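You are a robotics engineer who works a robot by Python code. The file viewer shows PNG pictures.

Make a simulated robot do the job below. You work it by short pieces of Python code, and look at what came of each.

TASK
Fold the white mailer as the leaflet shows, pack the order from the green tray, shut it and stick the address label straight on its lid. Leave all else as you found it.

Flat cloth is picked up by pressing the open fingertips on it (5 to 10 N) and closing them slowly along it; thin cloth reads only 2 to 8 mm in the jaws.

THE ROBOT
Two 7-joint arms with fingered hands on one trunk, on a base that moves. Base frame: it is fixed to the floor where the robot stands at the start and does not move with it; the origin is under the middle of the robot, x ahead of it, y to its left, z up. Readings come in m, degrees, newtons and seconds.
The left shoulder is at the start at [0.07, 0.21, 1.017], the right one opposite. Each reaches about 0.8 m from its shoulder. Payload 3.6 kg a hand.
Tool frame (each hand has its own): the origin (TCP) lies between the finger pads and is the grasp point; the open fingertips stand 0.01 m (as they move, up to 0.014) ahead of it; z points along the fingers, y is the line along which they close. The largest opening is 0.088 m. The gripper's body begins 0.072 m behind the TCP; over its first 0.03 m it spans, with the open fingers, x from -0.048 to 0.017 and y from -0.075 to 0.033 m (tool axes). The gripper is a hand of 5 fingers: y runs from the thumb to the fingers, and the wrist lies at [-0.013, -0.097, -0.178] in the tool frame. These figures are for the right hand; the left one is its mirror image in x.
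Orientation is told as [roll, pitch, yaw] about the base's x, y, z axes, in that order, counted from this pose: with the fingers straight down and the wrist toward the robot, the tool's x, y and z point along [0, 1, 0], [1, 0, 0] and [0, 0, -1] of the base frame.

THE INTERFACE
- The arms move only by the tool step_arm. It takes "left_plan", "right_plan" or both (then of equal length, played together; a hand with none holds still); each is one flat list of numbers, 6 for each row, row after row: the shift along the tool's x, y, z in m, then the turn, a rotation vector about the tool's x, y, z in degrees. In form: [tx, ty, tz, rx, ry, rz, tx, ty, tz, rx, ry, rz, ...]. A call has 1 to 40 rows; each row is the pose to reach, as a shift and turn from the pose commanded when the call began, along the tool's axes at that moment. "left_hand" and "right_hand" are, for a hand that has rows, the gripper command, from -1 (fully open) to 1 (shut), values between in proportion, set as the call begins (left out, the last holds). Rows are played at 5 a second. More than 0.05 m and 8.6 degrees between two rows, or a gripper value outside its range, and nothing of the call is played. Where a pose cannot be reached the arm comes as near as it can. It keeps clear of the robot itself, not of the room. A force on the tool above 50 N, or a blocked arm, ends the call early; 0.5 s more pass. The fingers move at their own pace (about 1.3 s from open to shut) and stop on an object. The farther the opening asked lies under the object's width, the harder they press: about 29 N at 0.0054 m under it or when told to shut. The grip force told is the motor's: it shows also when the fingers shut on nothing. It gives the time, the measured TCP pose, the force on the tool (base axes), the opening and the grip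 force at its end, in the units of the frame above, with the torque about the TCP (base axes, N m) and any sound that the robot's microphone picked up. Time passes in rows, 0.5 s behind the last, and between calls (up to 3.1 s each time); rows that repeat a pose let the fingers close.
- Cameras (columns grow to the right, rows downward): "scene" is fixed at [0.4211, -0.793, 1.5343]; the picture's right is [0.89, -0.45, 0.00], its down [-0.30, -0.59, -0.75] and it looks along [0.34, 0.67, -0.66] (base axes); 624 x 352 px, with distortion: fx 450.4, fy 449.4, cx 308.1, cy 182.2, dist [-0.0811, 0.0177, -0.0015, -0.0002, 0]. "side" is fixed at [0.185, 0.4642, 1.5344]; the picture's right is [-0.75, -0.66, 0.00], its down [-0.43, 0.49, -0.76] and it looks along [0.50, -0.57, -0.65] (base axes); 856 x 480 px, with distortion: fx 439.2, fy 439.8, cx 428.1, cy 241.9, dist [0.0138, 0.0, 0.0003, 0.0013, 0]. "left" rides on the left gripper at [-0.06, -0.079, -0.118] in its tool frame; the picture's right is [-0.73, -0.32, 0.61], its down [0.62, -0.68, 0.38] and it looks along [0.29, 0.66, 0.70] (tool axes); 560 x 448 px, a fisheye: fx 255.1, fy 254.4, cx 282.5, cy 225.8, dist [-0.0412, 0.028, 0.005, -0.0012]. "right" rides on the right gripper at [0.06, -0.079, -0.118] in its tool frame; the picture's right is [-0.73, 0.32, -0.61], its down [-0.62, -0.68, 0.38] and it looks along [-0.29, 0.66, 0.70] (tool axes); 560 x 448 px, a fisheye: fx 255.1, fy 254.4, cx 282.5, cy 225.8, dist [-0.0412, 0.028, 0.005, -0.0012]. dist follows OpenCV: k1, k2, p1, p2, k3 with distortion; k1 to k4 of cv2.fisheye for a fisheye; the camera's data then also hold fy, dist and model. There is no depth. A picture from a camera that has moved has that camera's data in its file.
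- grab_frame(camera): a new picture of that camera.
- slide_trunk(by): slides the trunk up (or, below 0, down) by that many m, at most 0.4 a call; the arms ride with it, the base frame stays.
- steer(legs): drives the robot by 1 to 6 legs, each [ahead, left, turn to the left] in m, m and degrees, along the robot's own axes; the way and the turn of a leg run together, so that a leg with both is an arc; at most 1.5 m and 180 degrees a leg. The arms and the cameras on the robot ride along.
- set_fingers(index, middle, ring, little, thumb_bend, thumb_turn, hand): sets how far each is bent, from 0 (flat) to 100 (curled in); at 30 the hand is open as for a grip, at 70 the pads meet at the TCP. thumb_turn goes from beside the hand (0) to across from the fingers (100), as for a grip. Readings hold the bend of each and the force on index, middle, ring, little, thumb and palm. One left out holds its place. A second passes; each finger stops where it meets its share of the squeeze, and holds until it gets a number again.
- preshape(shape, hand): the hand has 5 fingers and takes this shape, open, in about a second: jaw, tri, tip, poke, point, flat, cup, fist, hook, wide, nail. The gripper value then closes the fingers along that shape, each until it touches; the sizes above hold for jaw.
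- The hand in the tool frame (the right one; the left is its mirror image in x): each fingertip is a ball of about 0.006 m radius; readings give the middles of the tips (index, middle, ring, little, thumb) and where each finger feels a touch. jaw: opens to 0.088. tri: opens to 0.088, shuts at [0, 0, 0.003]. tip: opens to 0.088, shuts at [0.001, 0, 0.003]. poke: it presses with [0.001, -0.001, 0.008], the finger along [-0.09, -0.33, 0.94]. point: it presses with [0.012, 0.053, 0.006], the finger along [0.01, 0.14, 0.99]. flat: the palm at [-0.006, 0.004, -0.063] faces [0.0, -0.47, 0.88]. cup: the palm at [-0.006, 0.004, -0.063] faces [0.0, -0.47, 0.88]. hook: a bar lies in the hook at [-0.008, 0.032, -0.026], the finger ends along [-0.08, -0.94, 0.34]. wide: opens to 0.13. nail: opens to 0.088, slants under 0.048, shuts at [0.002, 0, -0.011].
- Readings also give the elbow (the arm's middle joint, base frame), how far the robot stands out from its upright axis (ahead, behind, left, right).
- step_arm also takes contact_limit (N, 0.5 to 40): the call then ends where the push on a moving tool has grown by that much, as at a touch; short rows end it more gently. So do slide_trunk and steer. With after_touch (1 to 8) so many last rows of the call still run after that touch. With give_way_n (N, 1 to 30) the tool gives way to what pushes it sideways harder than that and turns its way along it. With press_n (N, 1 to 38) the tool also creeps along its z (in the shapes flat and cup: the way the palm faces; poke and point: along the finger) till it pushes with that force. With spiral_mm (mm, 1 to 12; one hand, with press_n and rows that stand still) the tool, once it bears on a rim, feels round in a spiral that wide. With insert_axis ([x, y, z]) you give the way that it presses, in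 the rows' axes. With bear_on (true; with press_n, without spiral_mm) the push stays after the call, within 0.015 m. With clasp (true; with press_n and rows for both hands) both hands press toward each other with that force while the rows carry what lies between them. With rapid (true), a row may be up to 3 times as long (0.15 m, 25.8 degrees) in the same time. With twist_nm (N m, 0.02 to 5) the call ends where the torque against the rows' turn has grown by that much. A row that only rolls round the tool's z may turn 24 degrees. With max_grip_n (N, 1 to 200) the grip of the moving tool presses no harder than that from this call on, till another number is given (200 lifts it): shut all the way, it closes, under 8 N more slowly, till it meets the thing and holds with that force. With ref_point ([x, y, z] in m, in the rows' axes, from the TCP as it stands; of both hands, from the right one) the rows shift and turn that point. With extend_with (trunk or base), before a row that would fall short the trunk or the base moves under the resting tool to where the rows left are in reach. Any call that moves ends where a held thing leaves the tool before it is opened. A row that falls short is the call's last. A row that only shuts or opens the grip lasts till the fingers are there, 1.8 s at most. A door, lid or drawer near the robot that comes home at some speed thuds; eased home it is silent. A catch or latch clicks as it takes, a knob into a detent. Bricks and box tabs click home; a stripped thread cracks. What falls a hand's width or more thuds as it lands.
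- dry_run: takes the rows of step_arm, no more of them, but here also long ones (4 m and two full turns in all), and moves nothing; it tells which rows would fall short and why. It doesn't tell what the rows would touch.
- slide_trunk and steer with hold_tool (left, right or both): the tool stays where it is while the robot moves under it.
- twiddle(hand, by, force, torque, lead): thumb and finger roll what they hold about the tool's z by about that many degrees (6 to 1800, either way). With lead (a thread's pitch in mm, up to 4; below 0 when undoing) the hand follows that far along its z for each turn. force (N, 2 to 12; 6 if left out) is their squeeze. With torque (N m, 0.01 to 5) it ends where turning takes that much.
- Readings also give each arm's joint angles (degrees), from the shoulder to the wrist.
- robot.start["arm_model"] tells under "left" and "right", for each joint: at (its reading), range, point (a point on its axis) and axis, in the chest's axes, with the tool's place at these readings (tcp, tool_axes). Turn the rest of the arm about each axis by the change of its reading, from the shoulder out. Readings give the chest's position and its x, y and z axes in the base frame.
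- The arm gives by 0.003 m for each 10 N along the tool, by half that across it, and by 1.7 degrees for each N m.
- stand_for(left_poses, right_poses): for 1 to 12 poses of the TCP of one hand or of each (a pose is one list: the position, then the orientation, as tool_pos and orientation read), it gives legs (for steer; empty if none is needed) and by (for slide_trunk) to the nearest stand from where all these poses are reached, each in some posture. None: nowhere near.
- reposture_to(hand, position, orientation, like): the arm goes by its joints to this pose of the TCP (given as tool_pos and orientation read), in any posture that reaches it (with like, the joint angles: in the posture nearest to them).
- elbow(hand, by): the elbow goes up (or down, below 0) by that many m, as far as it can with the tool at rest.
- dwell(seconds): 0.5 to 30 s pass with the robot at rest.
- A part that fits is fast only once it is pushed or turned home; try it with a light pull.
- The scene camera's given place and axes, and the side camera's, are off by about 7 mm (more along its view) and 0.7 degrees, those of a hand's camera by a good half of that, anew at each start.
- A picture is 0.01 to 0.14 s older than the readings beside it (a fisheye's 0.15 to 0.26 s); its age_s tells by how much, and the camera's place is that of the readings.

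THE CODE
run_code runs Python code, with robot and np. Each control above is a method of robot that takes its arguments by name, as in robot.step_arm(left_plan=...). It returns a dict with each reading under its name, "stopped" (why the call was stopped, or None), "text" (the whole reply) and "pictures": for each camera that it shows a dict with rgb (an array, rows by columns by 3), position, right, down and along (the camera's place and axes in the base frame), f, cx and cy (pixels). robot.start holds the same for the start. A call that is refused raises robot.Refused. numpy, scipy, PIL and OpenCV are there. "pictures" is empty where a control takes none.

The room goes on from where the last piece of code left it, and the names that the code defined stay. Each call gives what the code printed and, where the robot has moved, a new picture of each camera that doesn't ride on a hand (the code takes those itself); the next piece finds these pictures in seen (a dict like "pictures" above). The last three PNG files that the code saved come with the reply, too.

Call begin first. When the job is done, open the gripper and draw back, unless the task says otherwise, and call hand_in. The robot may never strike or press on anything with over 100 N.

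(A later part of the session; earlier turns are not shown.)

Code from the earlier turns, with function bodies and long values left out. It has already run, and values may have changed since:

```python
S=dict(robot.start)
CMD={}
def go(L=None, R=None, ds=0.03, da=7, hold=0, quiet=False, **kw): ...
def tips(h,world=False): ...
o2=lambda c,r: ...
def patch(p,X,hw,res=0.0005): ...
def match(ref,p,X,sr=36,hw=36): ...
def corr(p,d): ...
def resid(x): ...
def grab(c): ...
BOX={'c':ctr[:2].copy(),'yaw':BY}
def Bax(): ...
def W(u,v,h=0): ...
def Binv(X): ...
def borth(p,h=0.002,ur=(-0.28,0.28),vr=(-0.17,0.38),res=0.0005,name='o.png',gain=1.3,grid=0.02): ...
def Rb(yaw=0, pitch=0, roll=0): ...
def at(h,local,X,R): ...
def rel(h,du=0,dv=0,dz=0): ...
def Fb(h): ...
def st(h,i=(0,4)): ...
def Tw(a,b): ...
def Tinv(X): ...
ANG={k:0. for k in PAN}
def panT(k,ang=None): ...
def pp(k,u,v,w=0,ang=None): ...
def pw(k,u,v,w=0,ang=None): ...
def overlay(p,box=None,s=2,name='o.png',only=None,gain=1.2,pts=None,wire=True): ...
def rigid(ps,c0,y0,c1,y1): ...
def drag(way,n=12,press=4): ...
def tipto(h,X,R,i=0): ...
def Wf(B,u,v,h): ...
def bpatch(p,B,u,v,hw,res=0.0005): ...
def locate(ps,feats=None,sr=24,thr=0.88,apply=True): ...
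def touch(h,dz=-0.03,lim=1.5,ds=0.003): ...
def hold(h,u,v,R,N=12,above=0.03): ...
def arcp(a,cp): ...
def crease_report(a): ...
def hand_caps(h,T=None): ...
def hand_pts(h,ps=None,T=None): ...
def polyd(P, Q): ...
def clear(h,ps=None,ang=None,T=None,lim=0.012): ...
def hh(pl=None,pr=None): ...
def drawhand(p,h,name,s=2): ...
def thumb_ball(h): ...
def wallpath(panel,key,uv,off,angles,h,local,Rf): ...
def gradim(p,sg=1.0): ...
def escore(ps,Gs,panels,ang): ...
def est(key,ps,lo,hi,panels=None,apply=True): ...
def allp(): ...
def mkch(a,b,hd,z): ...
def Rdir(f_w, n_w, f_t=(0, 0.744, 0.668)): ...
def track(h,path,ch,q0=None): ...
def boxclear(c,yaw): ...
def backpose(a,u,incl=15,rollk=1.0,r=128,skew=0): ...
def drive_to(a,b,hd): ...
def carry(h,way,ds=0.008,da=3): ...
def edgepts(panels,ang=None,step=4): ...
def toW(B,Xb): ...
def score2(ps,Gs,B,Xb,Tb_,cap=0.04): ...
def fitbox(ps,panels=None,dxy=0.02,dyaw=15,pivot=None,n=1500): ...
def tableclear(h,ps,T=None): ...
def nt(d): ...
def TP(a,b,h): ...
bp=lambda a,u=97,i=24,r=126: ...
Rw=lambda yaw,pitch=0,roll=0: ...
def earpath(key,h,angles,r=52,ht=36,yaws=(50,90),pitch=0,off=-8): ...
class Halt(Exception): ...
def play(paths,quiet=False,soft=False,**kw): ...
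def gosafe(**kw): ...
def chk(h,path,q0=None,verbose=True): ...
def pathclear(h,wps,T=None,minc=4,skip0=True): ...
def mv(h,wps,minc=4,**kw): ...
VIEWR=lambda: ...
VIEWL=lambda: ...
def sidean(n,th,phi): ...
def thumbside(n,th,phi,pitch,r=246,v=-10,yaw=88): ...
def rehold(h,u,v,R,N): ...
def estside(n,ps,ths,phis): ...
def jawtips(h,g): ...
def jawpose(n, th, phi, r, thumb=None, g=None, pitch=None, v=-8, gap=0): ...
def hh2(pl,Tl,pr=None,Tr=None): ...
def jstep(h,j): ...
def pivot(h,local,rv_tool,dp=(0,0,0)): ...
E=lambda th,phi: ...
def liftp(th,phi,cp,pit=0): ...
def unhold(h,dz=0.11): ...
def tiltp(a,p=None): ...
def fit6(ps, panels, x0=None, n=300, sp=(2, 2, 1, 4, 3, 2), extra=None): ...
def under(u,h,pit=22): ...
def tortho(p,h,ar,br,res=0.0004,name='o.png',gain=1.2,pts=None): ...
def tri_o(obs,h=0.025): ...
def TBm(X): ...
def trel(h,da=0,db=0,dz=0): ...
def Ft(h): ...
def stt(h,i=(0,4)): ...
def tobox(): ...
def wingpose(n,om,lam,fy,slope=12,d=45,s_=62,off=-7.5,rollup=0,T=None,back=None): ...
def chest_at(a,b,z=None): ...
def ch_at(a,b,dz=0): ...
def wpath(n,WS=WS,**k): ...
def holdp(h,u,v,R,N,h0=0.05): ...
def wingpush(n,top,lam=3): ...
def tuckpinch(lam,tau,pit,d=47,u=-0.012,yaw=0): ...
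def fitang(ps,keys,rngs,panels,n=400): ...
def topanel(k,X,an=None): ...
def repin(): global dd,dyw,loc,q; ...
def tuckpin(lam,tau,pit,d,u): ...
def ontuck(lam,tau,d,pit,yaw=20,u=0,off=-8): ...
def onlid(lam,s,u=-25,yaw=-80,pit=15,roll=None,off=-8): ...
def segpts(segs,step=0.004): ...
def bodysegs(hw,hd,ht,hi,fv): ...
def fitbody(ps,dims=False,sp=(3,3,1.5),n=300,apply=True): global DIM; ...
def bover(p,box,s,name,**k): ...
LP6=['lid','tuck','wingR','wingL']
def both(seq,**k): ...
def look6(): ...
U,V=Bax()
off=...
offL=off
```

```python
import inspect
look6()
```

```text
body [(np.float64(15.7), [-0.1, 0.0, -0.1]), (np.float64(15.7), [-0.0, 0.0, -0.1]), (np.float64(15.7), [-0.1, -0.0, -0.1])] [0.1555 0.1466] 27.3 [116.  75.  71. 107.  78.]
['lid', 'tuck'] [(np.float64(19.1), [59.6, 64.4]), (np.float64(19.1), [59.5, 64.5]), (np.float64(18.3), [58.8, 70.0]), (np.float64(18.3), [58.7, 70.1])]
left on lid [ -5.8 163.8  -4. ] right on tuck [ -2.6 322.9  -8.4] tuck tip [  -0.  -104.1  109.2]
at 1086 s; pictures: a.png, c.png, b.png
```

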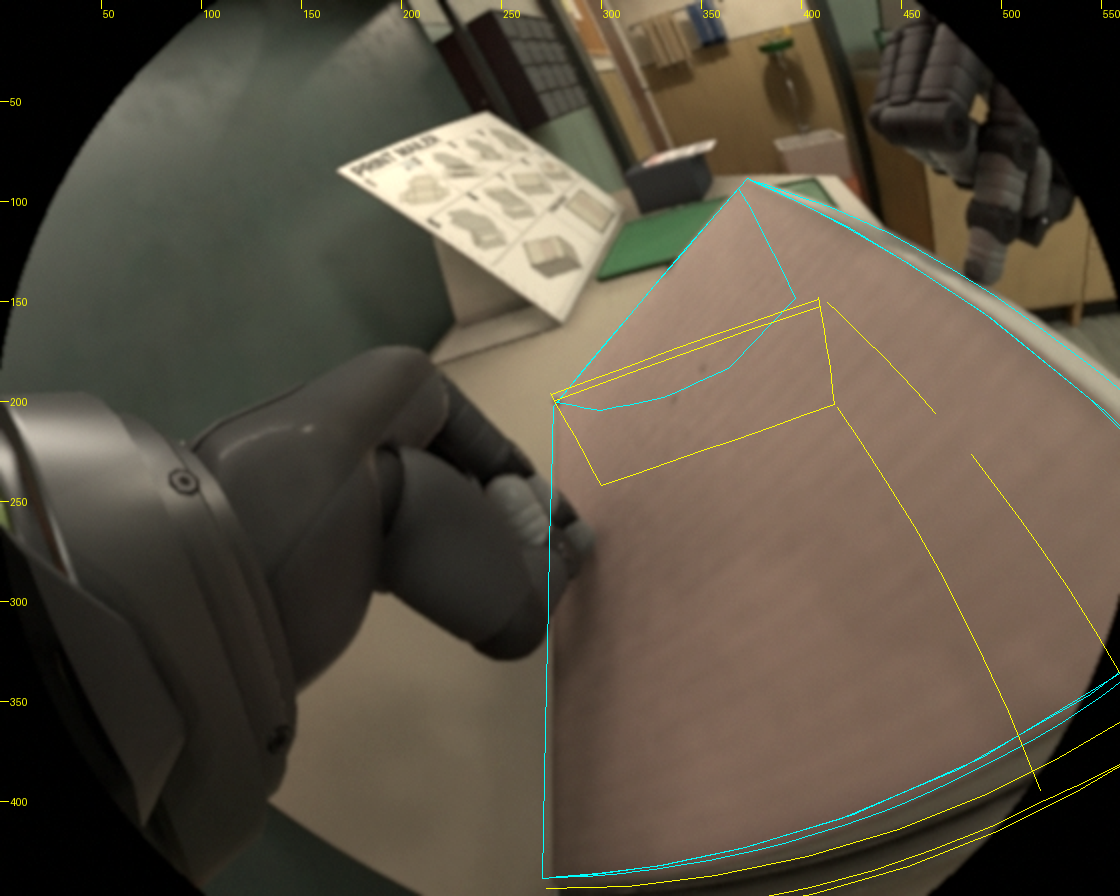

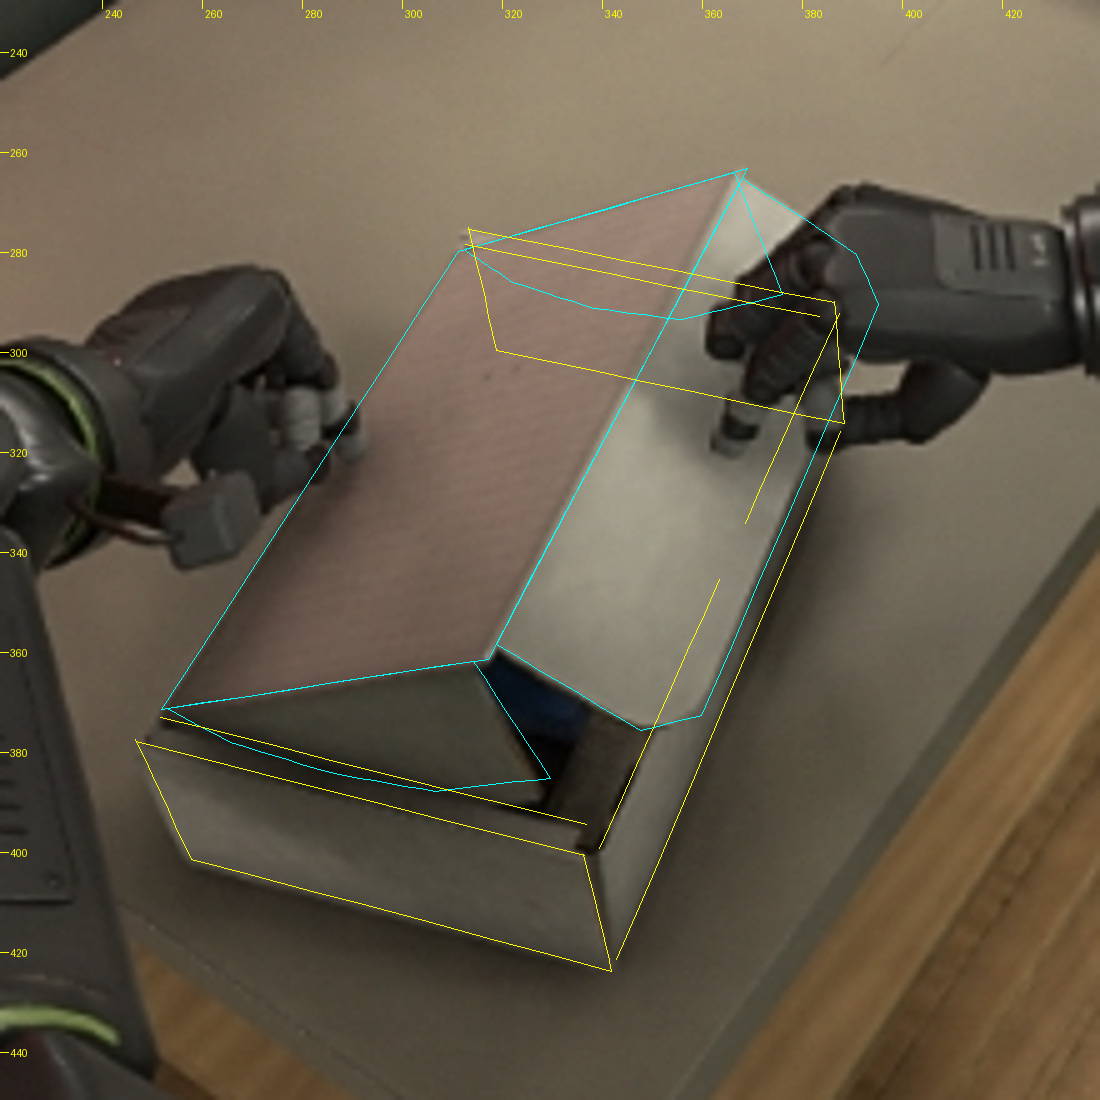

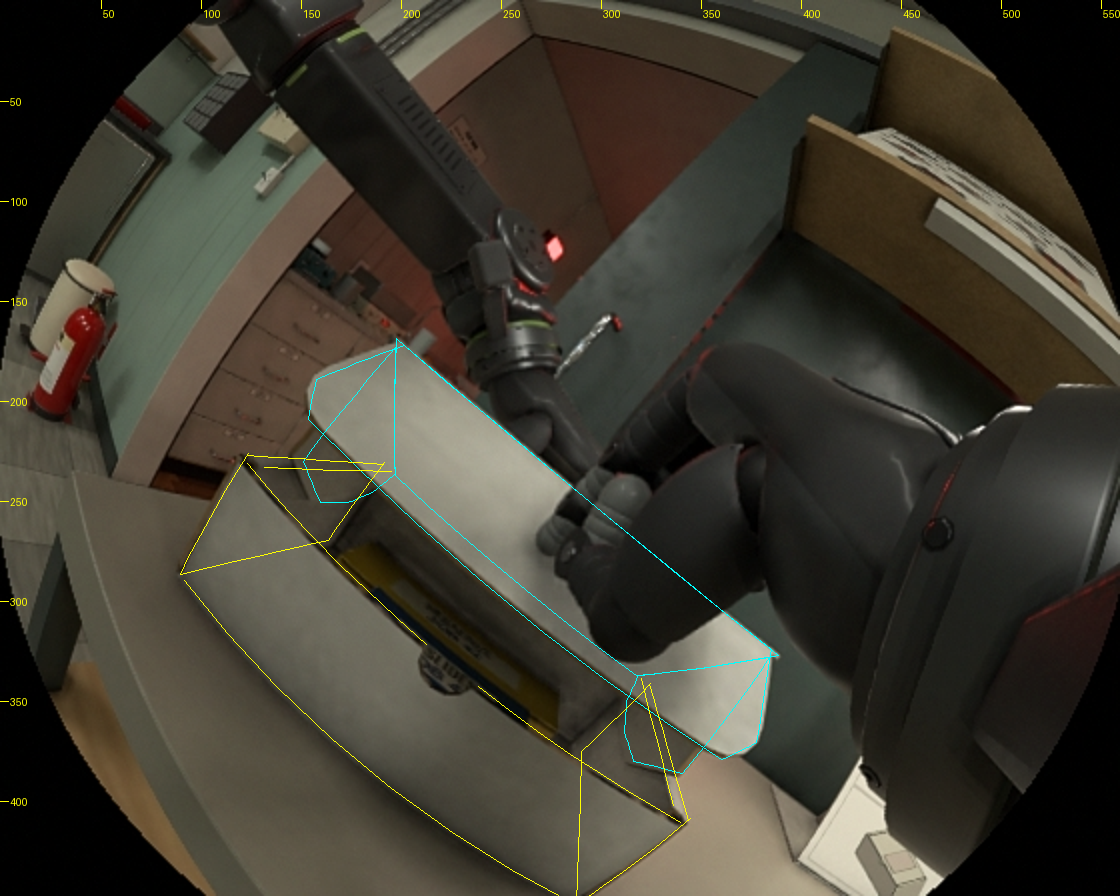

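```python
import linecache,re
ks=sorted([k for k in linecache.cache if re.match(r'code\d+$',k)],key=lambda k:int(k[4:]))
print(ks[-3:])
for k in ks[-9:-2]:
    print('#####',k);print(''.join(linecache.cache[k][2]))
st('left',[0,4]);st('right',[0,1,4]);print(ANG)
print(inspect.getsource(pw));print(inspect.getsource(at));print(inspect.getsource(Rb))
```

```text
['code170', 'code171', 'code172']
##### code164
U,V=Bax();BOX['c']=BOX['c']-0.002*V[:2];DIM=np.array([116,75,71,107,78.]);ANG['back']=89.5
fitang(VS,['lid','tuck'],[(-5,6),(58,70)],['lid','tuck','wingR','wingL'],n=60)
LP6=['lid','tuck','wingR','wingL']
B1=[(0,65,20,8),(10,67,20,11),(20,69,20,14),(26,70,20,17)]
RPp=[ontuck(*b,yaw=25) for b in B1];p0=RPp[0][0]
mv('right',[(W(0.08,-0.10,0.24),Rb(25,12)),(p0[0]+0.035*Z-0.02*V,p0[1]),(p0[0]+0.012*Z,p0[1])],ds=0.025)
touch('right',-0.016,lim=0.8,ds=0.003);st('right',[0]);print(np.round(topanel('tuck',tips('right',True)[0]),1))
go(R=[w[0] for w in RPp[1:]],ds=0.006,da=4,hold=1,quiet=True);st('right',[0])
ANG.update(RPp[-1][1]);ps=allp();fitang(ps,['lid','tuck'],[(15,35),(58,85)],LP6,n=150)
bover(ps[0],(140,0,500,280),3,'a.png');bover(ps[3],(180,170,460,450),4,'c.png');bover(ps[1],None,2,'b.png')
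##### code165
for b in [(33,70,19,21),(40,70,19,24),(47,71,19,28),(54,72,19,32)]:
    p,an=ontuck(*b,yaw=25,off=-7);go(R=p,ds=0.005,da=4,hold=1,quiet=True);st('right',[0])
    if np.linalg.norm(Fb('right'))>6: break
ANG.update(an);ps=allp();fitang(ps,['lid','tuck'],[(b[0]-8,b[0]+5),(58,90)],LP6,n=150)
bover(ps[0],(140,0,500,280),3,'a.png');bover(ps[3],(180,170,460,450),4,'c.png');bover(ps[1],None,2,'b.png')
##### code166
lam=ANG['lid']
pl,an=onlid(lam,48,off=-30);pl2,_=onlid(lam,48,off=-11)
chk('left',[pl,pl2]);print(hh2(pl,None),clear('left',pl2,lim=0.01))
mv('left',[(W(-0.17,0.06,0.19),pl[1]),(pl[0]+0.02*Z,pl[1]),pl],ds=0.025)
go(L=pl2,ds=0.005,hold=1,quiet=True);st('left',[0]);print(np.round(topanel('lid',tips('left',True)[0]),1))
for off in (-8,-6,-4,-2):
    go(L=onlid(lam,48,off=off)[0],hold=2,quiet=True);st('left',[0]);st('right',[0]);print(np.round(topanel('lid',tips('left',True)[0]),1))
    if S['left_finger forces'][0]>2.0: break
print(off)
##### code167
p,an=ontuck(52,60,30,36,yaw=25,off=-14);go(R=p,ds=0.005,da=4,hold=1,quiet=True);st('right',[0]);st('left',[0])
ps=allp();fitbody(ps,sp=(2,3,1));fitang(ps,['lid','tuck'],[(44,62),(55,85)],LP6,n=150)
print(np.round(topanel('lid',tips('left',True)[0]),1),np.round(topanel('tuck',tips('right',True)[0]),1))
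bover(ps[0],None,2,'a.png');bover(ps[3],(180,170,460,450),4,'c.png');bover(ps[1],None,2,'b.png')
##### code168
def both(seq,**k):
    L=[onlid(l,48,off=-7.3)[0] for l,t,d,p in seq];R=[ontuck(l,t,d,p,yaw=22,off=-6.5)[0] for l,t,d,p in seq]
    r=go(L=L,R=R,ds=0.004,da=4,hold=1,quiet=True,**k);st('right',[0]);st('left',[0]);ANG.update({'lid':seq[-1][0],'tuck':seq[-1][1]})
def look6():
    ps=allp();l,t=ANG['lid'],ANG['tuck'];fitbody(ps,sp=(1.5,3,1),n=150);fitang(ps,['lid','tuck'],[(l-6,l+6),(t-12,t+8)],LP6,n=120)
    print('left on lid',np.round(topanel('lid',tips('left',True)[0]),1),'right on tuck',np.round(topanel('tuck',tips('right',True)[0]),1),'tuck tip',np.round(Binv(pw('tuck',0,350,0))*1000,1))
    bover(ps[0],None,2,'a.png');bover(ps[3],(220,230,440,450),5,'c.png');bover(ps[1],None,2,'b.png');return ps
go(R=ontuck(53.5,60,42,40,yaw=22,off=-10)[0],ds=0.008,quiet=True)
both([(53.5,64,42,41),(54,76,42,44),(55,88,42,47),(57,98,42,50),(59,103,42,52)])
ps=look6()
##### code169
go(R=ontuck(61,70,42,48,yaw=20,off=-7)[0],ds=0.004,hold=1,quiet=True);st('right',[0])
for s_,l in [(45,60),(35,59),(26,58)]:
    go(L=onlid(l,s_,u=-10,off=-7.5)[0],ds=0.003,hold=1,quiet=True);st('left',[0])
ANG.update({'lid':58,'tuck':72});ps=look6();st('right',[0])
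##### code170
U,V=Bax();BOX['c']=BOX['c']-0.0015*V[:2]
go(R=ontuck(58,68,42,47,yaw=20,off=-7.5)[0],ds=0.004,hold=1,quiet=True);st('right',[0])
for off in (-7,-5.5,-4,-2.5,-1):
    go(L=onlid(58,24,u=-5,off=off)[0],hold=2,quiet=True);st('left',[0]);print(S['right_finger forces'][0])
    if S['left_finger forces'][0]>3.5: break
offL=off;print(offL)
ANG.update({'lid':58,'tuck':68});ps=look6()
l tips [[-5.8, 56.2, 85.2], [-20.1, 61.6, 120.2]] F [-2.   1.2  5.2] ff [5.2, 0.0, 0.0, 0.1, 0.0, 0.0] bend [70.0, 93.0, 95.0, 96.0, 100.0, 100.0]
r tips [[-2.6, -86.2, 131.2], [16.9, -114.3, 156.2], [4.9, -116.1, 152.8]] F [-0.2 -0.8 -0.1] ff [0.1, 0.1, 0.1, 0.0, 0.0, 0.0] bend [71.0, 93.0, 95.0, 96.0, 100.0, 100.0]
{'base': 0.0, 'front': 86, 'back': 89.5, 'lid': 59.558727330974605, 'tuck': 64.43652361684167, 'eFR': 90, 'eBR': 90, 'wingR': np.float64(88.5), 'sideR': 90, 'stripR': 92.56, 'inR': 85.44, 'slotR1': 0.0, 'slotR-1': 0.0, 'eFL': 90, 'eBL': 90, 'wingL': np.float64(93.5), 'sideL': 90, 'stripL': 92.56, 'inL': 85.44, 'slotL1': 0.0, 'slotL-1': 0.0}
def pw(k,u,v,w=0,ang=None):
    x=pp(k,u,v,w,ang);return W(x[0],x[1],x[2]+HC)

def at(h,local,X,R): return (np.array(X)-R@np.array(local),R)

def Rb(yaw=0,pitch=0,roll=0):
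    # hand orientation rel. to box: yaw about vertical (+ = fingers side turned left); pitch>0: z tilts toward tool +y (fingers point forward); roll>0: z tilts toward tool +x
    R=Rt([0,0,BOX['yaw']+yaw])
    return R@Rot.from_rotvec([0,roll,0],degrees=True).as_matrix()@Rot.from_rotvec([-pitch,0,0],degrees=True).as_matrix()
at 1086 s; pictures: none, as the robot has not moved
```

```python
lam0=59.5
seq=[(lam0,60,51,47,-9),(lam0,66,51,47,-6.5),(lam0,76,51,48,-6.5),(lam0,86,51,50,-6.5),(lam0,95,51,52,-6.5)]
for l,t,d,p,o in seq:
    P,an=ontuck(l,t,d,p,yaw=20,off=o)
    print(t,np.round(Binv(P[0])*1000,1),hh2(*CMD['left'],*P) if False else '')
    go(R=P,ds=0.004,da=4,hold=1,quiet=True);st('right',[0]);st('left',[0])
ANG.update({'lid':l,'tuck':t});ps=look6()
```

```text
60 [   2.6 -100.7  130.1] 
r tips [[-1.8, -101.7, 127.5]] F [-0.2  0.3 -0.6] ff [0.1, 0.0, 0.0, 0.1, 0.0, 0.1] bend [71.0, 93.0, 95.0, 96.0, 100.0, 100.0]
l tips [[-3.9, 57.2, 85.1]] F [-2.8  1.8  4.6] ff [4.5, 0.0, 0.0, 0.0, 0.0, 0.0] bend [68.0, 93.0, 95.0, 96.0, 100.0, 100.0]
66 [  2.6 -97.2 123. ] 
r tips [[-2.3, -97.8, 121.6]] F [-0.6 -1.5 -0.5] ff [0.8, 0.0, 0.0, 0.1, 0.1, 0.0] bend [71.0, 93.0, 95.0, 96.0, 100.0, 100.0]
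l tips [[-3.2, 58.4, 85.0]] F [-2.1  3.1  3.8] ff [4.1, 0.1, 0.0, 0.0, 0.0, 0.0] bend [68.0, 93.0, 95.0, 96.0, 100.0, 100.0]
76 [  2.6 -92.4 115.4] 
r tips [[-1.6, -92.3, 114.5]] F [-0.  -2.7  0.2] ff [1.7, 0.0, 0.0, 0.0, 0.0, 0.1] bend [71.0, 93.0, 95.0, 96.0, 100.0, 100.0]
l tips [[-3.0, 58.0, 84.6]] F [-1.5  2.3  3.6] ff [3.8, 0.0, 0.0, 0.0, 0.0, 0.0] bend [69.0, 93.0, 95.0, 96.0, 100.0, 100.0]
86 [  2.6 -86.4 108.8] 
r tips [[-3.2, -85.5, 106.2]] F [-1.4 -3.8  0.7] ff [2.9, 0.0, 0.0, 0.0, 0.0, 0.0] bend [71.0, 93.0, 95.0, 96.0, 100.0, 100.0]
l tips [[-2.6, 56.7, 84.3]] F [-0.   1.9  1.6] ff [3.2, 0.0, 0.0, 0.0, 0.0, 0.0] bend [69.0, 93.0, 95.0, 96.0, 100.0, 100.0]
95 [  2.7 -80.1 103.8] 
r tips [[-2.4, -80.9, 100.9]] F [ 0.7 -3.4  1.7] ff [3.9, 0.1, 0.0, 0.1, 0.0, 0.0] bend [71.0, 93.0, 95.0, 96.0, 100.0, 100.0]
l tips [[-3.6, 56.3, 85.4]] F [-1.   2.6  1.3] ff [3.4, 0.1, 0.0, 0.0, 0.0, 0.0] bend [69.0, 93.0, 95.0, 96.0, 100.0, 100.0]
body [(np.float64(16.2), [-1.2, 2.0, 0.7]), (np.float64(15.9), [2.1, 1.7, 0.9]), (np.float64(15.9), [2.2, 2.0, 1.0])] [0.1538 0.1481] 28.0 [116.  75.  71. 107.  78.]
['lid', 'tuck'] [(np.float64(17.7), [63.3, 91.6]), (np.float64(17.7), [63.3, 91.6]), (np.float64(17.7), [63.3, 91.6]), (np.float64(17.7), [63.3, 91.6])]
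left on lid [ -1.7 165.1  -4.9] right on tuck [ -2.2 329.9  -9.5] tuck tip [  0.  -83.   78.6]
at 1092 s; pictures: scene, side, a.png, c.png, b.png
```

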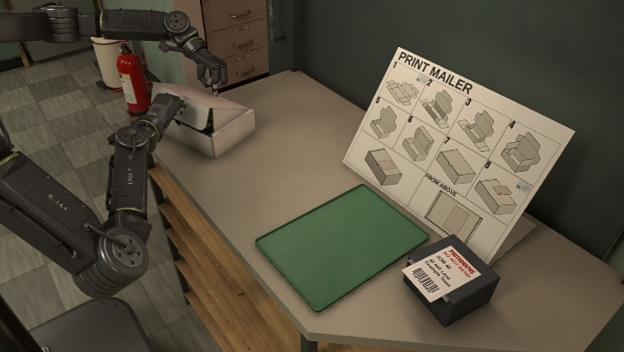

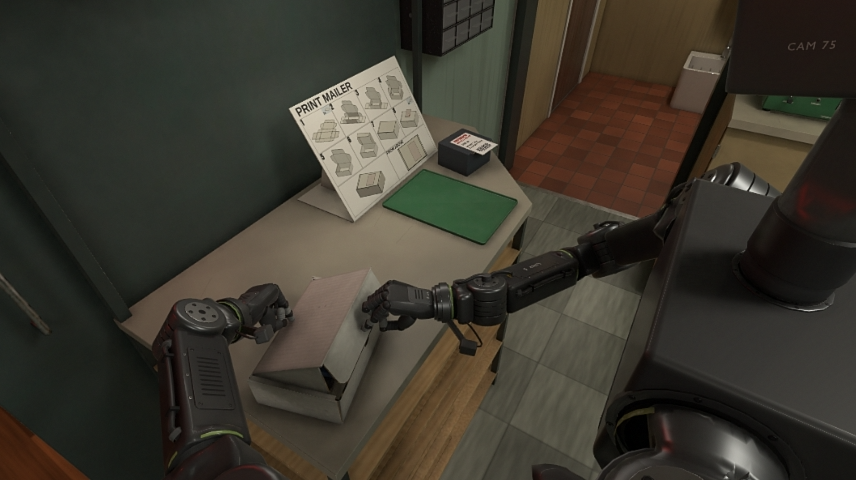

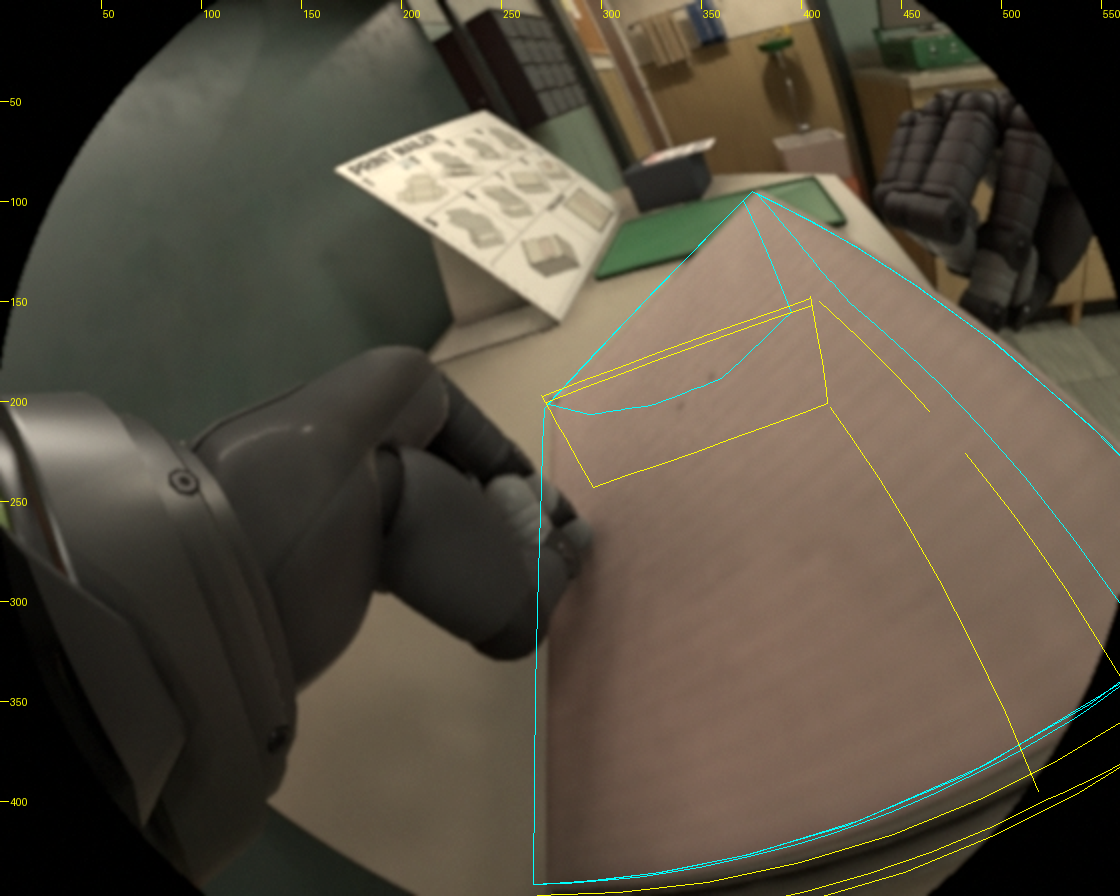

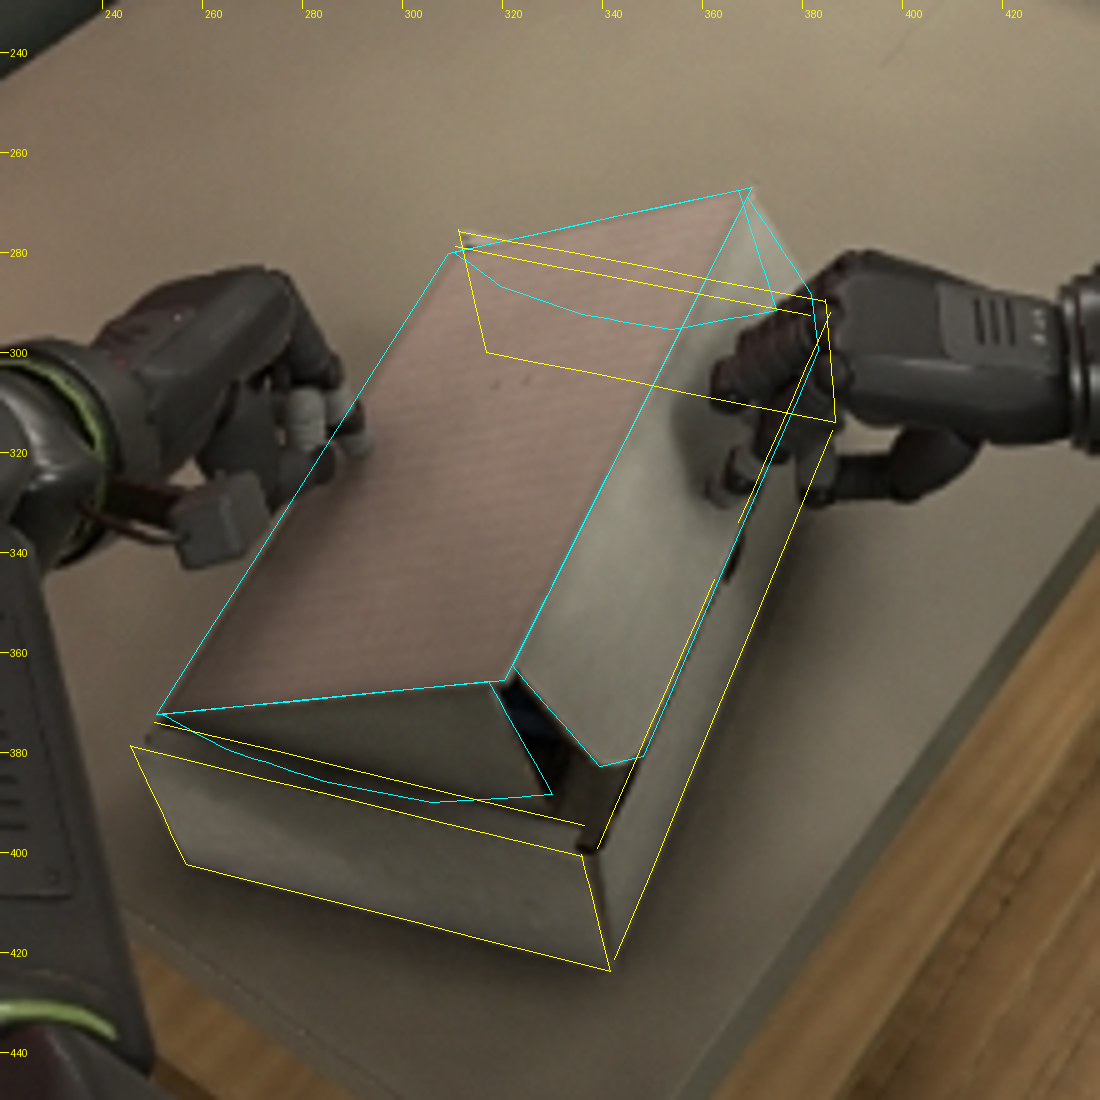

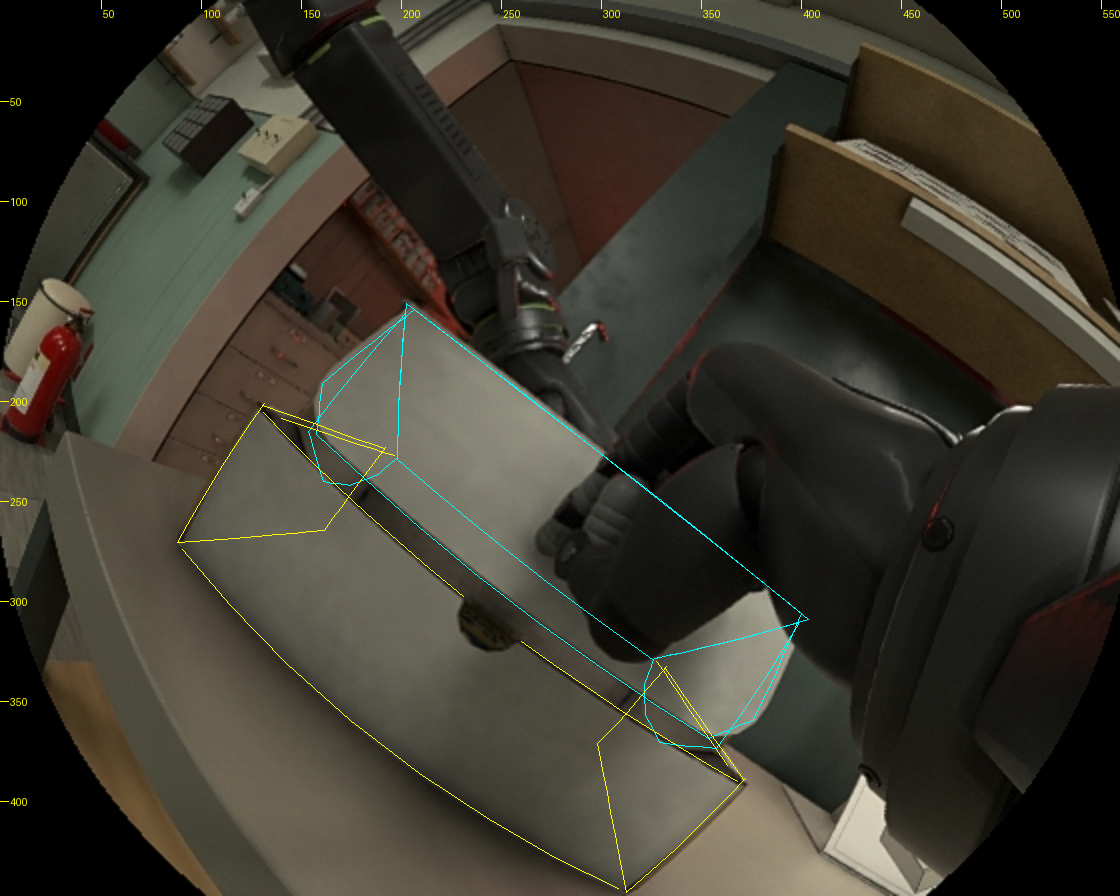

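```python
for k in range(2):
    rel('right',0,0.005,0.0003,hold=1,quiet=True) if 'hold' in inspect.getsource(rel) or 'kw' in inspect.getsource(rel) or '**' in inspect.getsource(rel) else None
    st('right',[0]);st('left',[0])
ANG.update({'lid':62.5,'tuck':103});ps=look6()
```

```text
r tips [[-2.2, -82.9, 100.9]] F [ 0.7 -3.4  1.7] ff [3.9, 0.1, 0.0, 0.1, 0.0, 0.0] bend [71.0, 93.0, 95.0, 96.0, 100.0, 100.0]
l tips [[-1.7, 54.4, 85.4]] F [-1.   2.6  1.3] ff [3.4, 0.1, 0.0, 0.0, 0.0, 0.0] bend [69.0, 93.0, 95.0, 96.0, 100.0, 100.0]
r tips [[-2.2, -82.9, 100.9]] F [ 0.7 -3.4  1.7] ff [3.9, 0.1, 0.0, 0.1, 0.0, 0.0] bend [71.0, 93.0, 95.0, 96.0, 100.0, 100.0]
l tips [[-1.7, 54.4, 85.4]] F [-1.   2.6  1.3] ff [3.4, 0.1, 0.0, 0.0, 0.0, 0.0] bend [69.0, 93.0, 95.0, 96.0, 100.0, 100.0]
body [(np.float64(16.2), [-0.0, -0.1, -0.0]), (np.float64(16.2), [0.4, 0.3, 0.0]), (np.float64(15.9), [4.1, 0.1, -0.3])] [0.1538 0.148 ] 27.9 [116.  75.  71. 107.  78.]
['lid', 'tuck'] [(np.float64(17.8), [63.3, 91.8]), (np.float64(17.8), [63.3, 92.0]), (np.float64(17.8), [63.3, 91.8]), (np.float64(17.8), [63.3, 91.7])]
left on lid [ -1.7 165.   -4.9] right on tuck [ -2.1 329.7  -9.5] tuck tip [  0.  -82.8  78.5]
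at 1092 s; pictures: a.png, c.png, b.png
```

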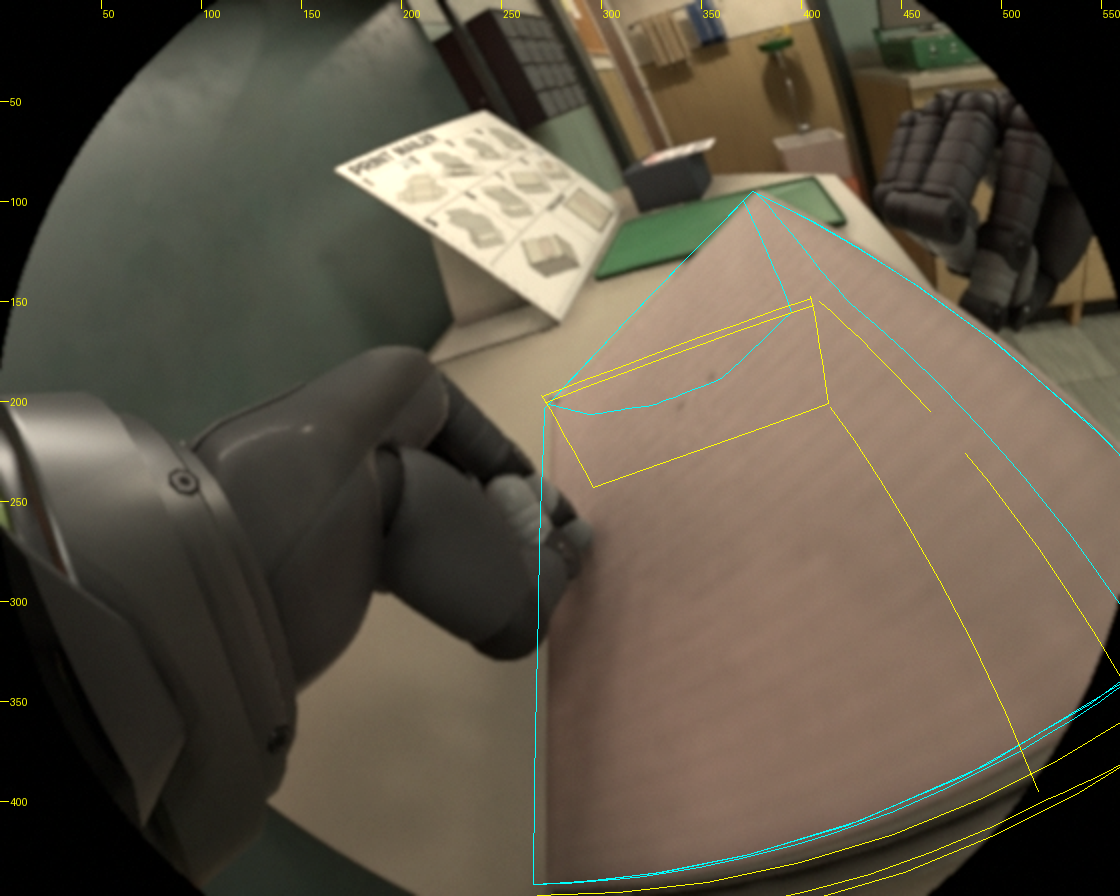

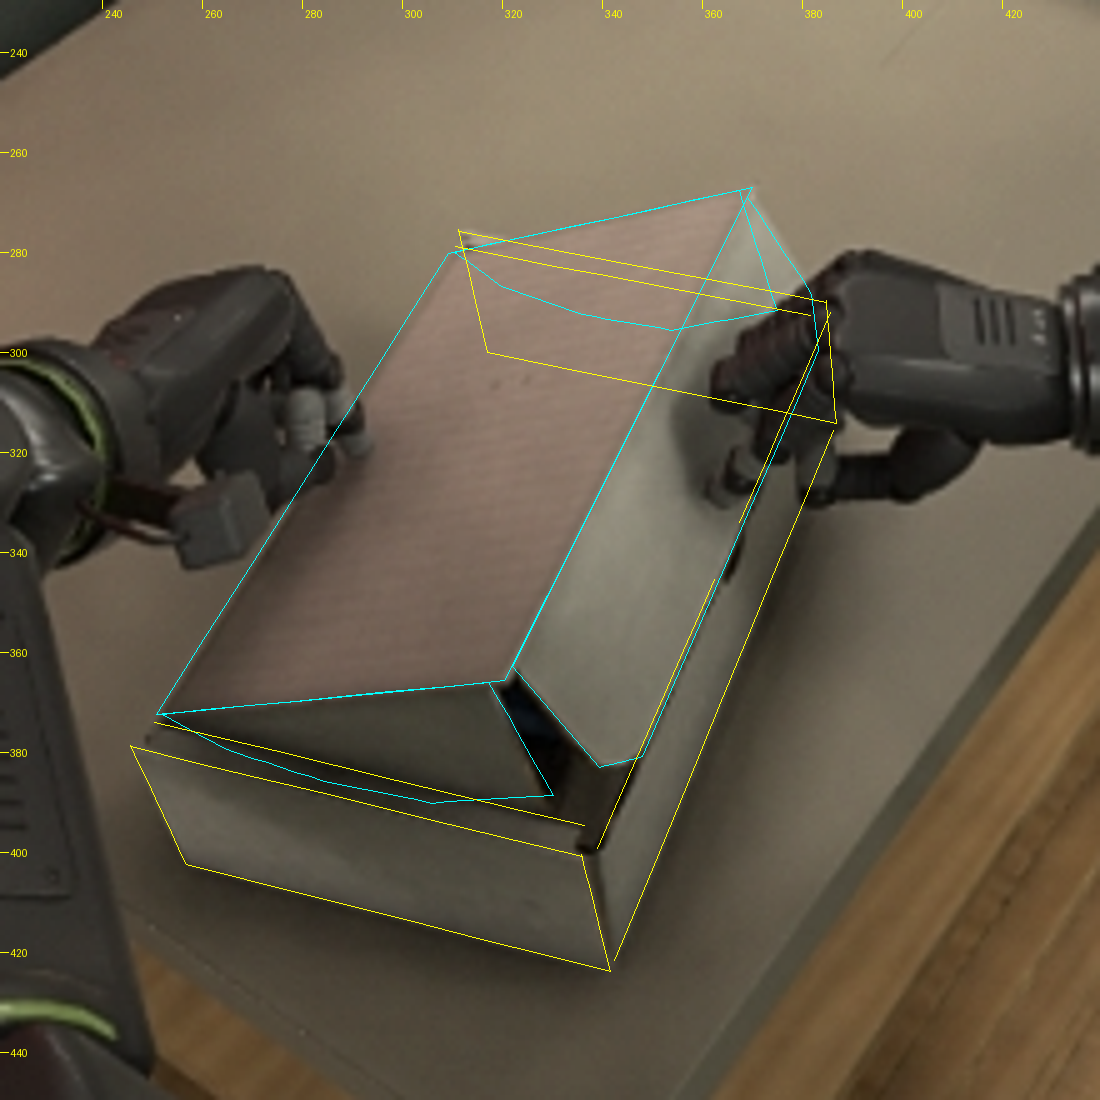

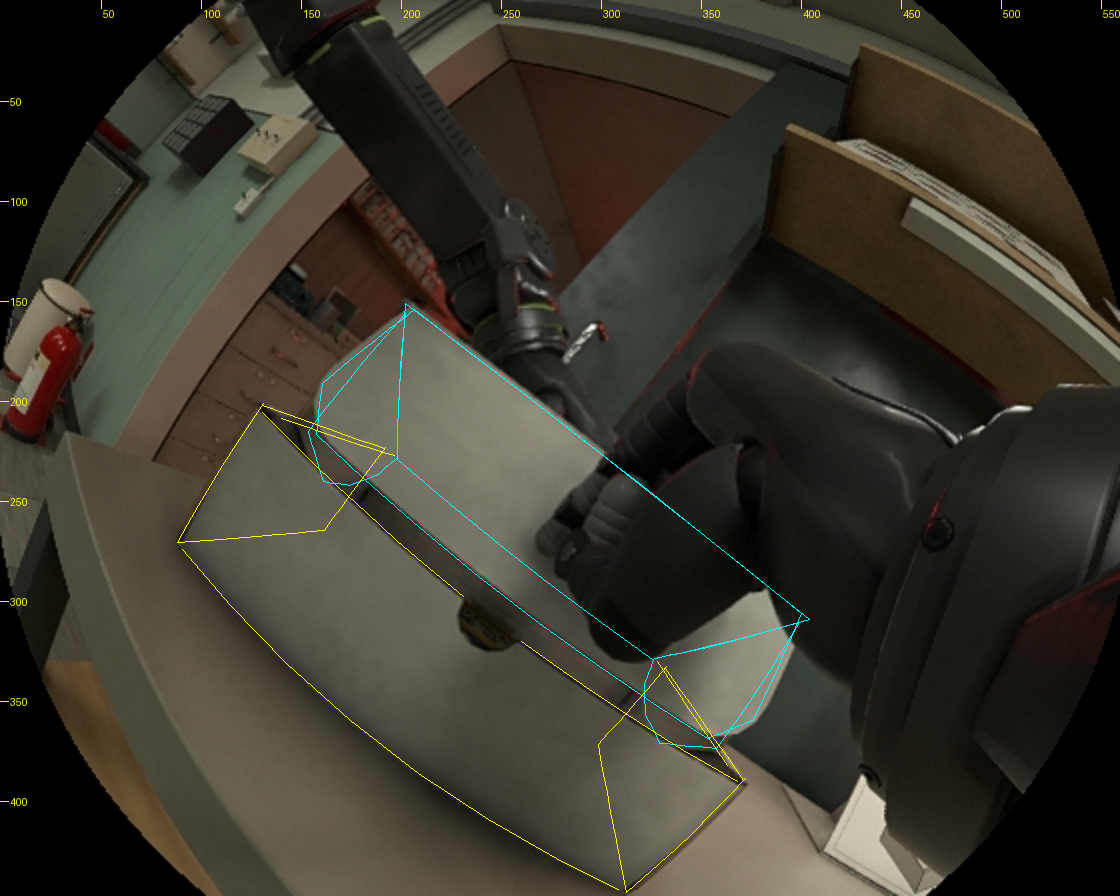

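```python
for k in range(2):
    go(R=rel('right',0,0.005,0.0003),ds=0.0026,hold=1,quiet=True)
    st('right',[0]);st('left',[0])
ANG.update({'lid':62.5,'tuck':103});ps=look6()
```

```text
r tips [[-1.4, -78.0, 101.9]] F [ 0.9 -3.7  0.2] ff [4.1, 0.0, 0.1, 0.0, 0.1, 0.1] bend [71.0, 93.0, 95.0, 96.0, 100.0, 100.0]
l tips [[-1.1, 55.1, 84.9]] F [-1.5  3.7  3.1] ff [3.9, 0.0, 0.1, 0.0, 0.0, 0.1] bend [69.0, 93.0, 95.0, 96.0, 100.0, 100.0]
r tips [[-2.2, -72.3, 102.7]] F [ 1.9 -3.5  0.6] ff [4.1, 0.0, 0.0, 0.0, 0.0, 0.0] bend [71.0, 93.0, 95.0, 96.0, 100.0, 100.0]
l tips [[-1.0, 55.3, 85.1]] F [-1.9  2.7  3.7] ff [4.6, 0.0, 0.1, 0.0, 0.0, 0.0] bend [69.0, 93.0, 95.0, 96.0, 100.0, 100.0]
body [(np.float64(15.5), [0.8, -1.3, -0.0]), (np.float64(15.5), [0.8, -1.4, -0.1]), (np.float64(15.5), [0.8, -1.5, -0.2])] [0.1549 0.147 ] 27.9 [116.  75.  71. 107.  78.]
['lid', 'tuck'] [(np.float64(18.1), [61.6, 104.5]), (np.float64(18.1), [61.6, 104.5]), (np.float64(18.1), [61.6, 104.6]), (np.float64(18.1), [61.6, 104.5])]
left on lid [ -1.9 163.2  -5. ] right on tuck [ -2.9 326.7  -7.7] tuck tip [  0.  -69.3  78.2]
at 1094 s; pictures: scene, side, a.png, c.png, b.png
```

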